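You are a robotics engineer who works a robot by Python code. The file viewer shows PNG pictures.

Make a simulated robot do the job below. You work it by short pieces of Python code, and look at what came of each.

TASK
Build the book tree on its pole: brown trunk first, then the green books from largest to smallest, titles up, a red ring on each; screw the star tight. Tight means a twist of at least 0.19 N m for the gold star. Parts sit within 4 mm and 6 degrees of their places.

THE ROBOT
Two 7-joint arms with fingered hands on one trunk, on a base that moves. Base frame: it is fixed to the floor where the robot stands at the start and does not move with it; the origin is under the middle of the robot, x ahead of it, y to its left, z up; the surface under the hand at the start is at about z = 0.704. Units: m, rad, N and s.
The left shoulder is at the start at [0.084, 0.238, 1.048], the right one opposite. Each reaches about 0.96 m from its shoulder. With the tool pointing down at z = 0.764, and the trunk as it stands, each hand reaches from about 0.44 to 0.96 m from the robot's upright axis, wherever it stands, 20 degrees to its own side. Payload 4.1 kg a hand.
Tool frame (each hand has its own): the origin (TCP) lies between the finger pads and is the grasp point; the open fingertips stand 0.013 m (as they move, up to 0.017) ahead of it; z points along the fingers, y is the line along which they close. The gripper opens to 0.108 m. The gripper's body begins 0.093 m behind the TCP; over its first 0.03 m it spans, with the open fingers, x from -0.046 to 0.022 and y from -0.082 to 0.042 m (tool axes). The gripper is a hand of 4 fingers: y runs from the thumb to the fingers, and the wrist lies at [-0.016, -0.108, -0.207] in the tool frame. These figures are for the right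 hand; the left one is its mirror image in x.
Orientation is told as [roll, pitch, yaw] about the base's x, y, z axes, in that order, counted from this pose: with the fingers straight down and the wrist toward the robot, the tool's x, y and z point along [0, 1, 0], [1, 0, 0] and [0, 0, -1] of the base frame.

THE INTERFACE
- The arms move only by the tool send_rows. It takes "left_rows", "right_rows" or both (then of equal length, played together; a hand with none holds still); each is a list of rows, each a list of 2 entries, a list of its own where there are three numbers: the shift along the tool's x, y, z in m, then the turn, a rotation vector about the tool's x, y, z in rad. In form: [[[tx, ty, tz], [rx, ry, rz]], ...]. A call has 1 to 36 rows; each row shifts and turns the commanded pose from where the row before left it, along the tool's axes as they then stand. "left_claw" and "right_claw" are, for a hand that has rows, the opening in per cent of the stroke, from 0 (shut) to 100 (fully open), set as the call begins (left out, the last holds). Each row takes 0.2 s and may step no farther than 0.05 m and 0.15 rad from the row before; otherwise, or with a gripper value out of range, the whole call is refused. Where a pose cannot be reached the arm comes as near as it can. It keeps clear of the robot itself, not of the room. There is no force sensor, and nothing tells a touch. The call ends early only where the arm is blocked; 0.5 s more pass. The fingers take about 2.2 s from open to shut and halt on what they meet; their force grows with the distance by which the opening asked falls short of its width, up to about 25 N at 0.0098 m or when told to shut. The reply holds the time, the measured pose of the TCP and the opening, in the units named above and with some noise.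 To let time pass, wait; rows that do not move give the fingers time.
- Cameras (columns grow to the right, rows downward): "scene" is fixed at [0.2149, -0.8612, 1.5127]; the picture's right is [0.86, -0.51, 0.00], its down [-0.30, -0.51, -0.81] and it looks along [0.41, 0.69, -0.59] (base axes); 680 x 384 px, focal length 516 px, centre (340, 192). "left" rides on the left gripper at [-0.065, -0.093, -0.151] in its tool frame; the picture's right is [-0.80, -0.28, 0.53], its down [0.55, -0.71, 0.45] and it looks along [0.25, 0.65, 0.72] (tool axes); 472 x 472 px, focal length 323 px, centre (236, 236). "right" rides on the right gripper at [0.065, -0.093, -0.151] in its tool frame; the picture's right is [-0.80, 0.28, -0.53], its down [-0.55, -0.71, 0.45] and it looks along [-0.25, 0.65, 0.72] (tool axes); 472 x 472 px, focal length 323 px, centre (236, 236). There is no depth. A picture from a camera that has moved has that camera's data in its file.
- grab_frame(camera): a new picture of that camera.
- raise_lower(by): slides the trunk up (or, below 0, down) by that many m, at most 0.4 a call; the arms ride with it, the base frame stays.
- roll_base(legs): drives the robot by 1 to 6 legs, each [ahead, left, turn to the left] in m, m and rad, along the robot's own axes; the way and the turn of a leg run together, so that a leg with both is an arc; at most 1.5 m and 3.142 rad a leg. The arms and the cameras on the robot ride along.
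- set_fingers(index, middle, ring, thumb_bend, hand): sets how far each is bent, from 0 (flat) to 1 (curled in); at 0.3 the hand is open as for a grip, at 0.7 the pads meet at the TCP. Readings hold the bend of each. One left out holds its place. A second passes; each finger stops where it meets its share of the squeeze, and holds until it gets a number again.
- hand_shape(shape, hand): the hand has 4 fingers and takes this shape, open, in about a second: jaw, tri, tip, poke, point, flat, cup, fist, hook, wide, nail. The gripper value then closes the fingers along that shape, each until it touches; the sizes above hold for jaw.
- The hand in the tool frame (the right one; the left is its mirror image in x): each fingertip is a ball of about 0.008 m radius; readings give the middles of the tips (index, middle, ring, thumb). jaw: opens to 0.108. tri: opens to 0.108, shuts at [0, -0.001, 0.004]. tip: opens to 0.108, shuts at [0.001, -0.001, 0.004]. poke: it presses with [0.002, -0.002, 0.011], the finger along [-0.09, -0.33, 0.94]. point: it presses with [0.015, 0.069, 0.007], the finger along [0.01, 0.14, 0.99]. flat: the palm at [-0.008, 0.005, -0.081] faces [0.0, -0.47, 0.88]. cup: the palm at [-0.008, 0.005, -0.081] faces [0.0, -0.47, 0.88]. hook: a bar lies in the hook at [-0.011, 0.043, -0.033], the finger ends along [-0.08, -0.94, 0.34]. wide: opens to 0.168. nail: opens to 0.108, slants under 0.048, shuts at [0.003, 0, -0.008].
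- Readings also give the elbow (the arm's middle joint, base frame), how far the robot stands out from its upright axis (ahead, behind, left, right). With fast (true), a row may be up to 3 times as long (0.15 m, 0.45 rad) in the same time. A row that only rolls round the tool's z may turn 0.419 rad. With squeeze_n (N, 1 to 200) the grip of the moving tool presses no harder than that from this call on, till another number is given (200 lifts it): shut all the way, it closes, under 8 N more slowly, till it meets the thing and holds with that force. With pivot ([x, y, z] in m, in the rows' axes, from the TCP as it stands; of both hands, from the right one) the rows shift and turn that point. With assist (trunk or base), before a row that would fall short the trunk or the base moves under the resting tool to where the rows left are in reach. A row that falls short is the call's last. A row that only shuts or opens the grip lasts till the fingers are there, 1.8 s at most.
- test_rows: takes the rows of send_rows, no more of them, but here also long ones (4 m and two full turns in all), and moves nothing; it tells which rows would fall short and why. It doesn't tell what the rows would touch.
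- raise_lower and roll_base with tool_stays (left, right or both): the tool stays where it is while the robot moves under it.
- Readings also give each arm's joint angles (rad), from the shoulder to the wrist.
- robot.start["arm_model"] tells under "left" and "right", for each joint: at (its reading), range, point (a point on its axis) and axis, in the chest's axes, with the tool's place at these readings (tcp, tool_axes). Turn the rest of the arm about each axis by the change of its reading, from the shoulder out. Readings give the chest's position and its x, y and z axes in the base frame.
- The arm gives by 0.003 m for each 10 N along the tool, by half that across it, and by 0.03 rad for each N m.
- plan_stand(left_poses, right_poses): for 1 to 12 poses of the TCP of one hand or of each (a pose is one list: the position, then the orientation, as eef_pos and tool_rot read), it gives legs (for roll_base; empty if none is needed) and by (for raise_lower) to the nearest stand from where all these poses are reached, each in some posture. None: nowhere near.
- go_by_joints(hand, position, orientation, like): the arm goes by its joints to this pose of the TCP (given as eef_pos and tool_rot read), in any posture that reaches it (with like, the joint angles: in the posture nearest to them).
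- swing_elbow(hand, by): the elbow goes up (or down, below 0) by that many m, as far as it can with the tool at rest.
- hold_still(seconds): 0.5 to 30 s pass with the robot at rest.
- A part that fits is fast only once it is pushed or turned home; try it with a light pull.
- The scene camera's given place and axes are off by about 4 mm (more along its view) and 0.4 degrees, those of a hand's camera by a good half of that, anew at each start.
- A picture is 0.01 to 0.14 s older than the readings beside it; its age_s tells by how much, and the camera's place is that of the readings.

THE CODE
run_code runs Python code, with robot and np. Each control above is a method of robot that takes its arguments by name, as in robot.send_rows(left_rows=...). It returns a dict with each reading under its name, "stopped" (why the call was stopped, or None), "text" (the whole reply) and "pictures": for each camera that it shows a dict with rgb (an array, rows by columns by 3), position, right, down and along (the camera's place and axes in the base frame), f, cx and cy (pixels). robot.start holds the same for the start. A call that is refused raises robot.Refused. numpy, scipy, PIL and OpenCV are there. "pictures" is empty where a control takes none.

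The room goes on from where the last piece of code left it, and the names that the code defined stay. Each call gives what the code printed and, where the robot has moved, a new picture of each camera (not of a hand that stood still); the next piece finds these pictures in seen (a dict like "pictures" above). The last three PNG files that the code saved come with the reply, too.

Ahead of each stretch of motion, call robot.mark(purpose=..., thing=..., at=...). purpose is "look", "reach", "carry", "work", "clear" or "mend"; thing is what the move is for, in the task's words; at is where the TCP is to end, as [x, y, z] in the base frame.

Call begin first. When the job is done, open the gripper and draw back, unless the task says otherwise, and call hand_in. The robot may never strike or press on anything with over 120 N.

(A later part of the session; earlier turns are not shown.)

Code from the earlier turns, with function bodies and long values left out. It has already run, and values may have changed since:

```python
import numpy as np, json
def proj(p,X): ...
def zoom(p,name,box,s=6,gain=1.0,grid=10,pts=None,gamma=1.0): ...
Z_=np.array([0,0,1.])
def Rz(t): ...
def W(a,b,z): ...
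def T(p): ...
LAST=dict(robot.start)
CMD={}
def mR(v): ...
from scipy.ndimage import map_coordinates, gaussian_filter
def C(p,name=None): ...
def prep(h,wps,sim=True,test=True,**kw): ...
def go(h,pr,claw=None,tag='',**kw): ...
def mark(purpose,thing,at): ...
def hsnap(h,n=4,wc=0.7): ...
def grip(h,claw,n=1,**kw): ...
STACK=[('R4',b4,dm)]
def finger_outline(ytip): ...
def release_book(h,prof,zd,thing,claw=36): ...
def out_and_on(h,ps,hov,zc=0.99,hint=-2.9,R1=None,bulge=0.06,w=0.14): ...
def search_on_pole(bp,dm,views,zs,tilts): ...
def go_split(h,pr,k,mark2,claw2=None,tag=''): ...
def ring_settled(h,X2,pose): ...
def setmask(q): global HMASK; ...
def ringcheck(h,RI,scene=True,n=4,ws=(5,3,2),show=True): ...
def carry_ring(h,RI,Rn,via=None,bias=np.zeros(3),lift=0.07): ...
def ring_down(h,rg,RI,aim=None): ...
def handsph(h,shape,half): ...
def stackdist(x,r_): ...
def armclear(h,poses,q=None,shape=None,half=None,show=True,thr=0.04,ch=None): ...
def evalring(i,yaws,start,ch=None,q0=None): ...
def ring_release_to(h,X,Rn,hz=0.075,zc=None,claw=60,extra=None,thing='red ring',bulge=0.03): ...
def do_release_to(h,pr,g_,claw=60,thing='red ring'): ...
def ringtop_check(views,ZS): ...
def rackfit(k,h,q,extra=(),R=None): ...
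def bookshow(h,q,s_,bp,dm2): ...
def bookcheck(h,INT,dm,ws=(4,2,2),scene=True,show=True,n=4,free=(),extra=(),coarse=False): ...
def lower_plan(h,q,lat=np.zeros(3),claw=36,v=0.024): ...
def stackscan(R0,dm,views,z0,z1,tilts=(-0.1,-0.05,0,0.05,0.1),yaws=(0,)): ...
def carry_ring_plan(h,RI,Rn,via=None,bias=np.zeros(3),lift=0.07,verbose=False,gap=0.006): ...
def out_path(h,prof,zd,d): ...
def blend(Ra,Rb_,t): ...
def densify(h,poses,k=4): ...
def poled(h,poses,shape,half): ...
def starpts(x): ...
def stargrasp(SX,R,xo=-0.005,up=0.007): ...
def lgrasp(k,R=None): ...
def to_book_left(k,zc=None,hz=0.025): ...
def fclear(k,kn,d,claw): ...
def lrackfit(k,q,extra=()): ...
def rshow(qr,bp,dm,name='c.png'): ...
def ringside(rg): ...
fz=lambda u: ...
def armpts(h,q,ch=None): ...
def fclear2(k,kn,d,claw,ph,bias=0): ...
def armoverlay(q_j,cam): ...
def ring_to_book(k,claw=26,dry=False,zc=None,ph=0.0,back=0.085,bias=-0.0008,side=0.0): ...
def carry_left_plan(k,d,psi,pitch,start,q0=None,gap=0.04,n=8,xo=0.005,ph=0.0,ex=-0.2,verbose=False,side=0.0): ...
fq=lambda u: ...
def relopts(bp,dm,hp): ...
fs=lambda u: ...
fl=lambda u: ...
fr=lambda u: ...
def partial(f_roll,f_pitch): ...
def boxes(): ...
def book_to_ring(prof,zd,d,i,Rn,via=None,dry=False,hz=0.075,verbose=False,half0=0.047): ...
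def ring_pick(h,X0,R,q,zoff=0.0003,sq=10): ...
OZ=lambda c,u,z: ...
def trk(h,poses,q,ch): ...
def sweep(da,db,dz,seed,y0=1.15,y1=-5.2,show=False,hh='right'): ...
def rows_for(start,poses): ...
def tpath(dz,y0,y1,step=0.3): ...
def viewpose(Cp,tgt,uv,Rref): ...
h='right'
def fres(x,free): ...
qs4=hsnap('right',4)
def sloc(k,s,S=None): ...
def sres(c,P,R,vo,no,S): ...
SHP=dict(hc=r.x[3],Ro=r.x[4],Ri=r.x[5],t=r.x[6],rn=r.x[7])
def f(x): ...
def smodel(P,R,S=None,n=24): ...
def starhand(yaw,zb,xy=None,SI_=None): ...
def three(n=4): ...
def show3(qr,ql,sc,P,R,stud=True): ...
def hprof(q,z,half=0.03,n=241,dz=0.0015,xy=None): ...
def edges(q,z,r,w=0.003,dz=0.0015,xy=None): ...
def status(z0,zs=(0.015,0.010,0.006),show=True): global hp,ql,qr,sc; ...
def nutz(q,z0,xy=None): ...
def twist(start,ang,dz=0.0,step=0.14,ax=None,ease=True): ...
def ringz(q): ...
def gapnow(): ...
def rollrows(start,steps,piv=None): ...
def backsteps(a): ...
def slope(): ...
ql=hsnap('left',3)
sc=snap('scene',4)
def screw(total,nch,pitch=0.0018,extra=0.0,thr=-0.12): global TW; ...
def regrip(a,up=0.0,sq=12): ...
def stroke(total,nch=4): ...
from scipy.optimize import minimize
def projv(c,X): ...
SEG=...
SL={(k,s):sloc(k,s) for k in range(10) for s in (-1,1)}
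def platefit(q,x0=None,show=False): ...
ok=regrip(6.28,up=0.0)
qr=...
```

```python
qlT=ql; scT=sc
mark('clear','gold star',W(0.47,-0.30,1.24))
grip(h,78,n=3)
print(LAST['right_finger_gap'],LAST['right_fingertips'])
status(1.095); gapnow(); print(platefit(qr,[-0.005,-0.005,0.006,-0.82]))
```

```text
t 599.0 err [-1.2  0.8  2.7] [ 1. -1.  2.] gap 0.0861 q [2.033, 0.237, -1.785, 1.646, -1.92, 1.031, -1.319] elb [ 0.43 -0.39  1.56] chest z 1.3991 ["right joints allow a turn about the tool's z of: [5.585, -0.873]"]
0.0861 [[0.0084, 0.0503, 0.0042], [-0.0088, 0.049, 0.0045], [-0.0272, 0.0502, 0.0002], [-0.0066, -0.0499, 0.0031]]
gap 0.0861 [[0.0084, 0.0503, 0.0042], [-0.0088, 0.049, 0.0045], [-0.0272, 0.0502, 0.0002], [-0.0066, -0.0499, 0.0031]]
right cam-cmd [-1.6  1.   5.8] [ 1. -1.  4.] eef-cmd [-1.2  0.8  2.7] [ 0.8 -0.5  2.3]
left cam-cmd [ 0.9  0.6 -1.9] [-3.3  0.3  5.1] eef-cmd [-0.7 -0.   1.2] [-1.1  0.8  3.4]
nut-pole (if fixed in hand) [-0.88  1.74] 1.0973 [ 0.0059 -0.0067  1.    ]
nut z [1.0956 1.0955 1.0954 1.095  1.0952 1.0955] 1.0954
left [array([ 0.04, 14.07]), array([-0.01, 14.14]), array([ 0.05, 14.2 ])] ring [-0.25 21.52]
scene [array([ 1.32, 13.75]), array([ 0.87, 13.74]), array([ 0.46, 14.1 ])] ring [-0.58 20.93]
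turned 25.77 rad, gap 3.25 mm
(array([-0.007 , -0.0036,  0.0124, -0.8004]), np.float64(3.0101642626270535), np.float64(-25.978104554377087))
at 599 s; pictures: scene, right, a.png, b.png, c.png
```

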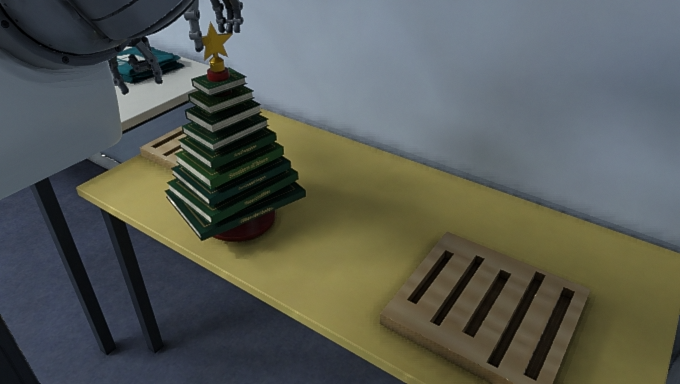

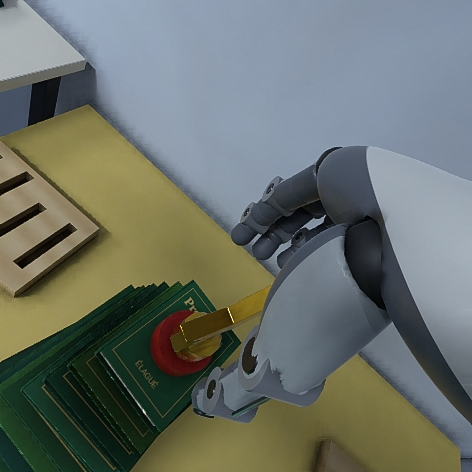

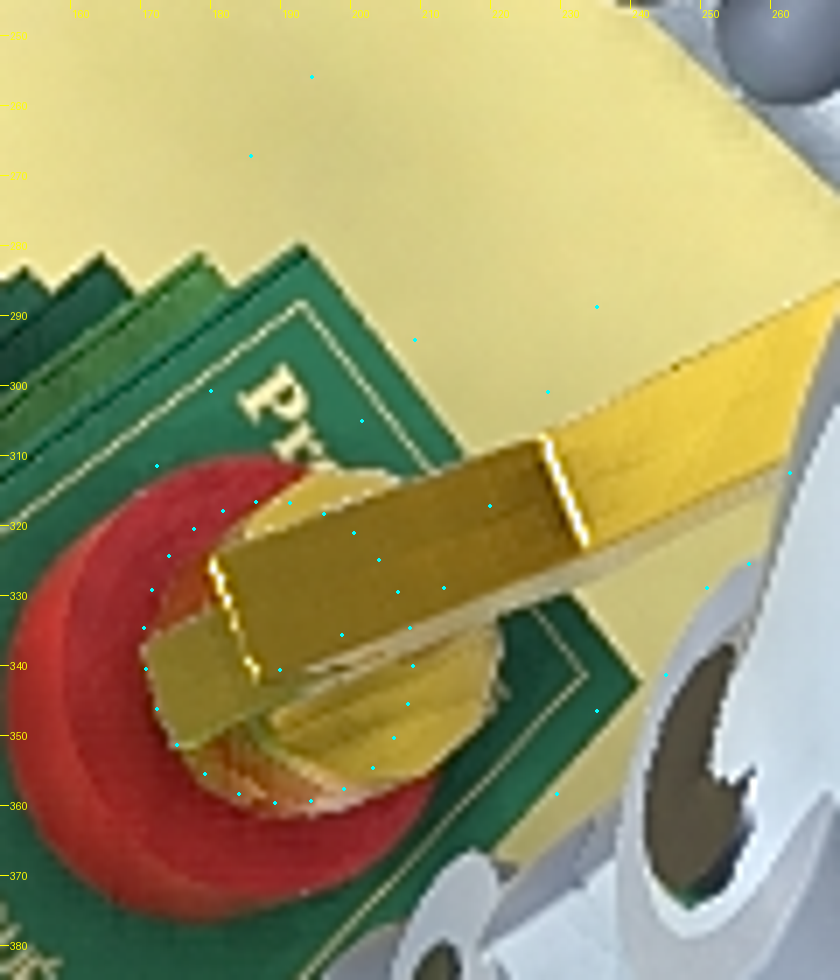

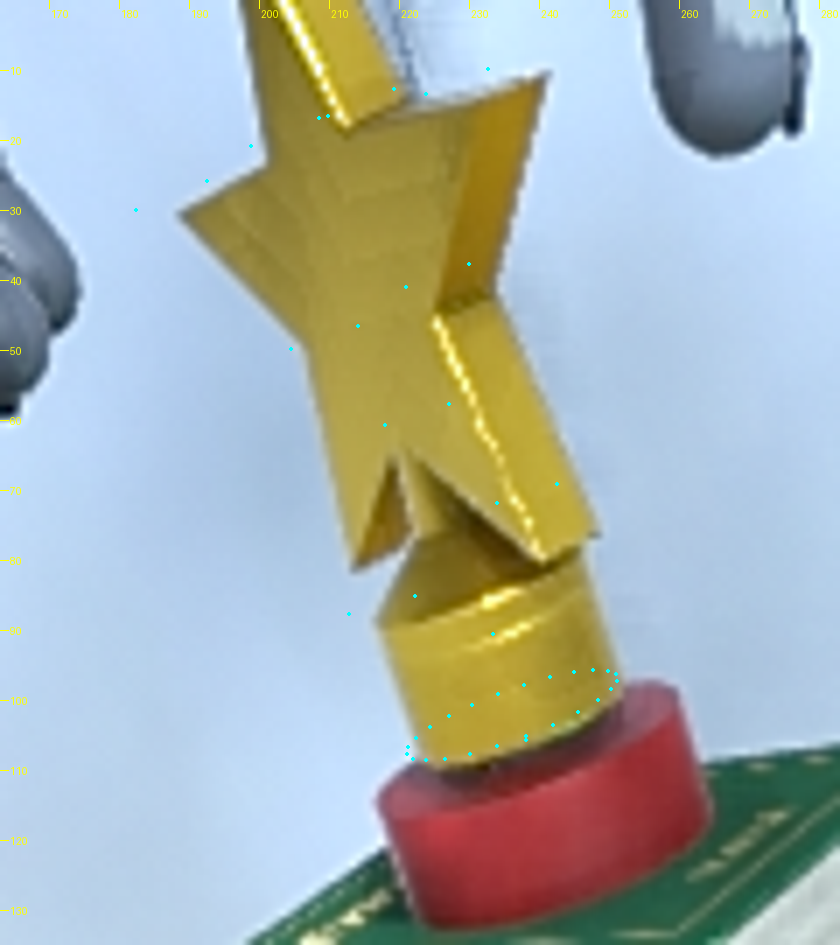

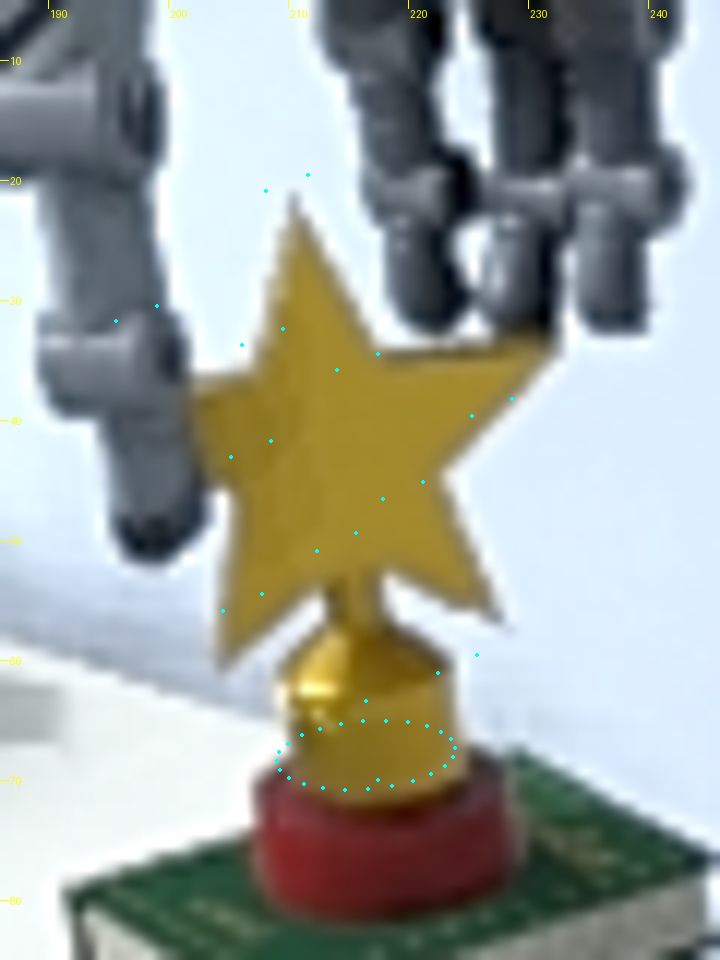

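```python
p0,R0=CMD[h]
pe=W(0.46,-0.33,1.24)
wps=[(p0+Z_*0.085,R0),(pe,R0)]
pr=prep(h,wps,v=0.03,blend=0.025)
for p,R in pr[0]: print(np.round(T(p),3), end=' ')
mark('clear','gold star',pe)
go(h,pr)
qr,ql,sc=three(5)
zoom(ql,'b.png',(150,0,450,450),2,1.5,gamma=0.8)
zoom(sc,'c.png',(140,10,330,260),4,1.5,gamma=0.8)
print('gap',np.median(nutz(ql,1.095))-ringz(ql).mean()-0.016)
for nm,q in (('left',ql),('scene',sc)):
    print(nm,[np.round(edges(q,z,0.014,0.004)[:2],2) for z in (1.111,1.106,1.101)],'ring',np.round(edges(q,1.086,0.0215,0.004)[:2],2))
print([ (type(s), s if not isinstance(s,dict) else {k:(np.round(v,4) if isinstance(v,(float,np.ndarray,list,tuple)) else v) for k,v in s.items()}) for s in STACK])
```

```text
n 13 q [ 2.06  0.97 -1.78  2.32 -1.99  1.07 -1.39] arm-pole 0.28 margin 0.19 hand-pole (np.float64(0.055), 0, 6)
every row is in reach
[ 0.518 -0.085  1.168] [ 0.518 -0.085  1.192] [ 0.518 -0.085  1.221] [ 0.515 -0.101  1.242] [ 0.508 -0.129  1.242] [ 0.501 -0.157  1.242] [ 0.495 -0.185  1.242] [ 0.488 -0.213  1.241] [ 0.481 -0.241  1.241] [ 0.475 -0.269  1.241] [ 0.468 -0.296  1.24 ] [ 0.462 -0.32   1.24 ] [ 0.46 -0.33  1.24] t 602.6 err [-1.6 -0.3  4.3] [ 1. -1.  2.] gap 0.0861 q [2.126, 0.925, -1.862, 2.339, -2.016, 1.026, -1.312] elb [ 0.37 -0.63  1.65] chest z 1.4069 ["right joints allow a turn about the tool's z of: [5.411, -0.698]"]
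right cam-cmd [ 0.  -0.3  4.6] [ 2.  -0.3  3.3] eef-cmd [-1.6 -0.3  4.3] [ 0.8 -0.5  2.3]
left cam-cmd [ 1.   0.4 -1.8] [-2.9  0.2  4.9] eef-cmd [-0.6 -0.2  1.3] [-1.1  0.8  3.4]
gap 0.003249999999999545
left [array([-0.08, 14.22]), array([-0.04, 14.2 ]), array([-0.06, 14.15])] ring [-0.39 21.53]
scene [array([ 2.12, 12.98]), array([ 0.99, 13.67]), array([ 0.51, 14.18])] ring [-0.6  20.94]
[(<class 'tuple'>, ('R4', (array([0.5078, 0.1274, 0.7801]), array([[ 0.9927,  0.0016, -0.1206],
       [ 0.1206,  0.0032,  0.9927],
       [ 0.002 , -1.    ,  0.003 ]])), (np.float64(0.26950573113606546), np.float64(0.20228743705905097), np.float64(0.019611029091021363), array([0.0183, 0.0192])))), (<class 'tuple'>, ('R5', (array([0.5073, 0.1288, 0.8179]), array([[ 0.9682,  0.0006, -0.2501],
       [ 0.2501, -0.0003,  0.9682],
       [ 0.0005, -1.    , -0.0005]])), (np.float64(0.24380836121431337), np.float64(0.17906001282589312), np.float64(0.022466662579388993), array([0.0167, 0.0159])))), (<class 'tuple'>, ('R2', (array([0.5077, 0.1275, 0.8551]), array([[ 0.9764,  0.0012, -0.2161],
       [ 0.2161, -0.0069,  0.9764],
       [-0.0003, -1.    , -0.007 ]])), (np.float64(0.21895928116683894), np.float64(0.16189685453967412), np.float64(0.019162631152295915), array([0.0147, 0.0144])))), (<class 'tuple'>, ('R3', (array([0.508 , 0.1285, 0.8914]), array([[ 0.9718, -0.0026, -0.2359],
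       [ 0.2359, -0.0037,  0.9718],
       [-0.0034, -1.    , -0.0029]])), (np.float64(0.19595797876076493), np.float64(0.14462676647260683), np.float64(0.02312733317508475), array([0.0134, 0.0131])))), (<class 'tuple'>, ('R1', (array([0.5082, 0.128 , 0.9289]), array([[ 0.9685, -0.0026, -0.2489],
       [ 0.2489, -0.0051,  0.9685],
       [-0.0038, -1.    , -0.0043]])), (np.float64(0.17293353790119995), np.float64(0.12724567020568944), np.float64(0.02026144334038059), array([0.0118, 0.0111])))), (<class 'tuple'>, ('L3', (array([0.5082, 0.1291, 0.965 ]), array([[-0.9583, -0.0037,  0.2857],
       [-0.2857, -0.0028, -0.9583],
       [ 0.0043, -1.    ,  0.0016]])), (np.float64(0.1505989383551545), np.float64(0.1123592933098979), np.float64(0.01720856449865116), array([0.0103, 0.0108])))), (<class 'tuple'>, ('L4', (array([0.5091, 0.1274, 1.0015]), array([[-0.9599, -0.0057,  0.2803],
       [-0.2802, -0.0061, -0.9599],
       [ 0.0072, -1.    ,  0.0042]])), (np.float64(0.12901678331983082), np.float64(0.094), np.float64(0.0203), array([0.0088, 0.0076])))), (<class 'tuple'>, ('L1', (array([0.5079, 0.1281, 1.037 ]), array([[-0.9724,  0.0099,  0.2332],
       [-0.2333, -0.0122, -0.9723],
       [-0.0068, -0.9999,  0.0141]])), (np.float64(0.111), np.float64(0.0825), np.float64(0.016), array([0.0075, 0.0068])))), (<class 'tuple'>, ('L2', (array([0.5087, 0.1271, 1.0707]), array([[-0.9744,  0.0183,  0.2242],
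       [-0.2244, -0.0116, -0.9744],
       [-0.0153, -0.9998,  0.0155]])), (np.float64(0.0915), np.float64(0.068), np.float64(0.016), array([0.0061, 0.0055]))))]
at 603 s; pictures: scene, right, b.png, c.png
```

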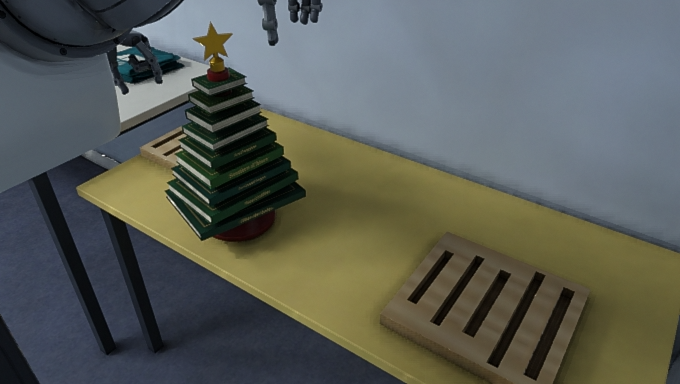

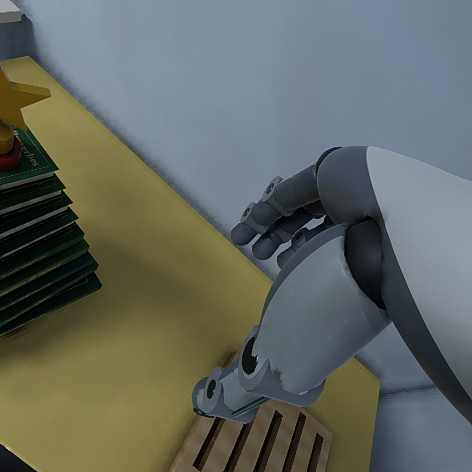

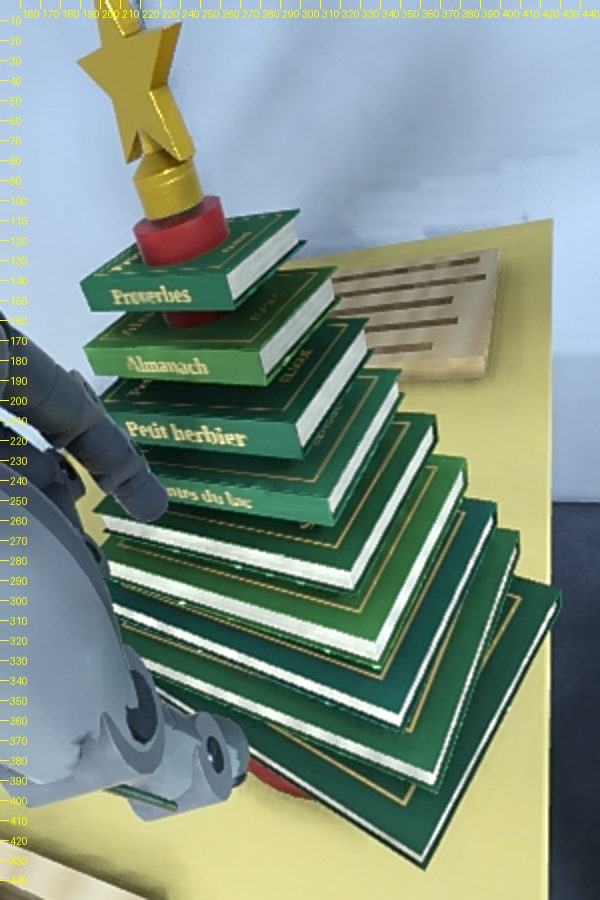

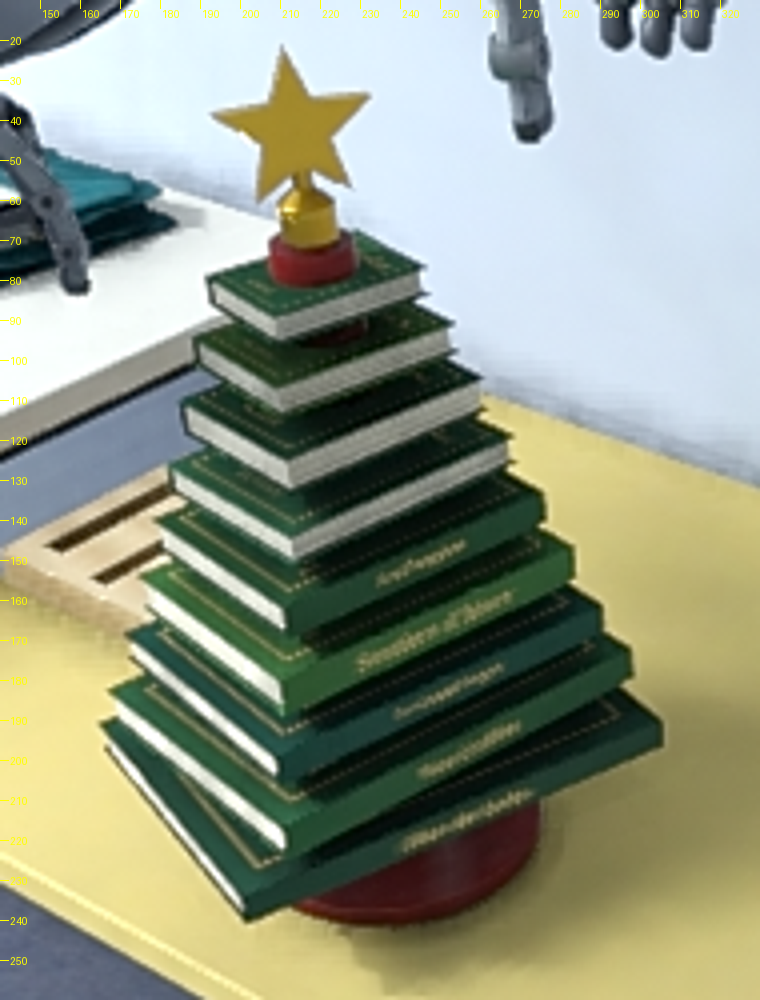

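Request:
hand_in()

```text
Handed in.
```

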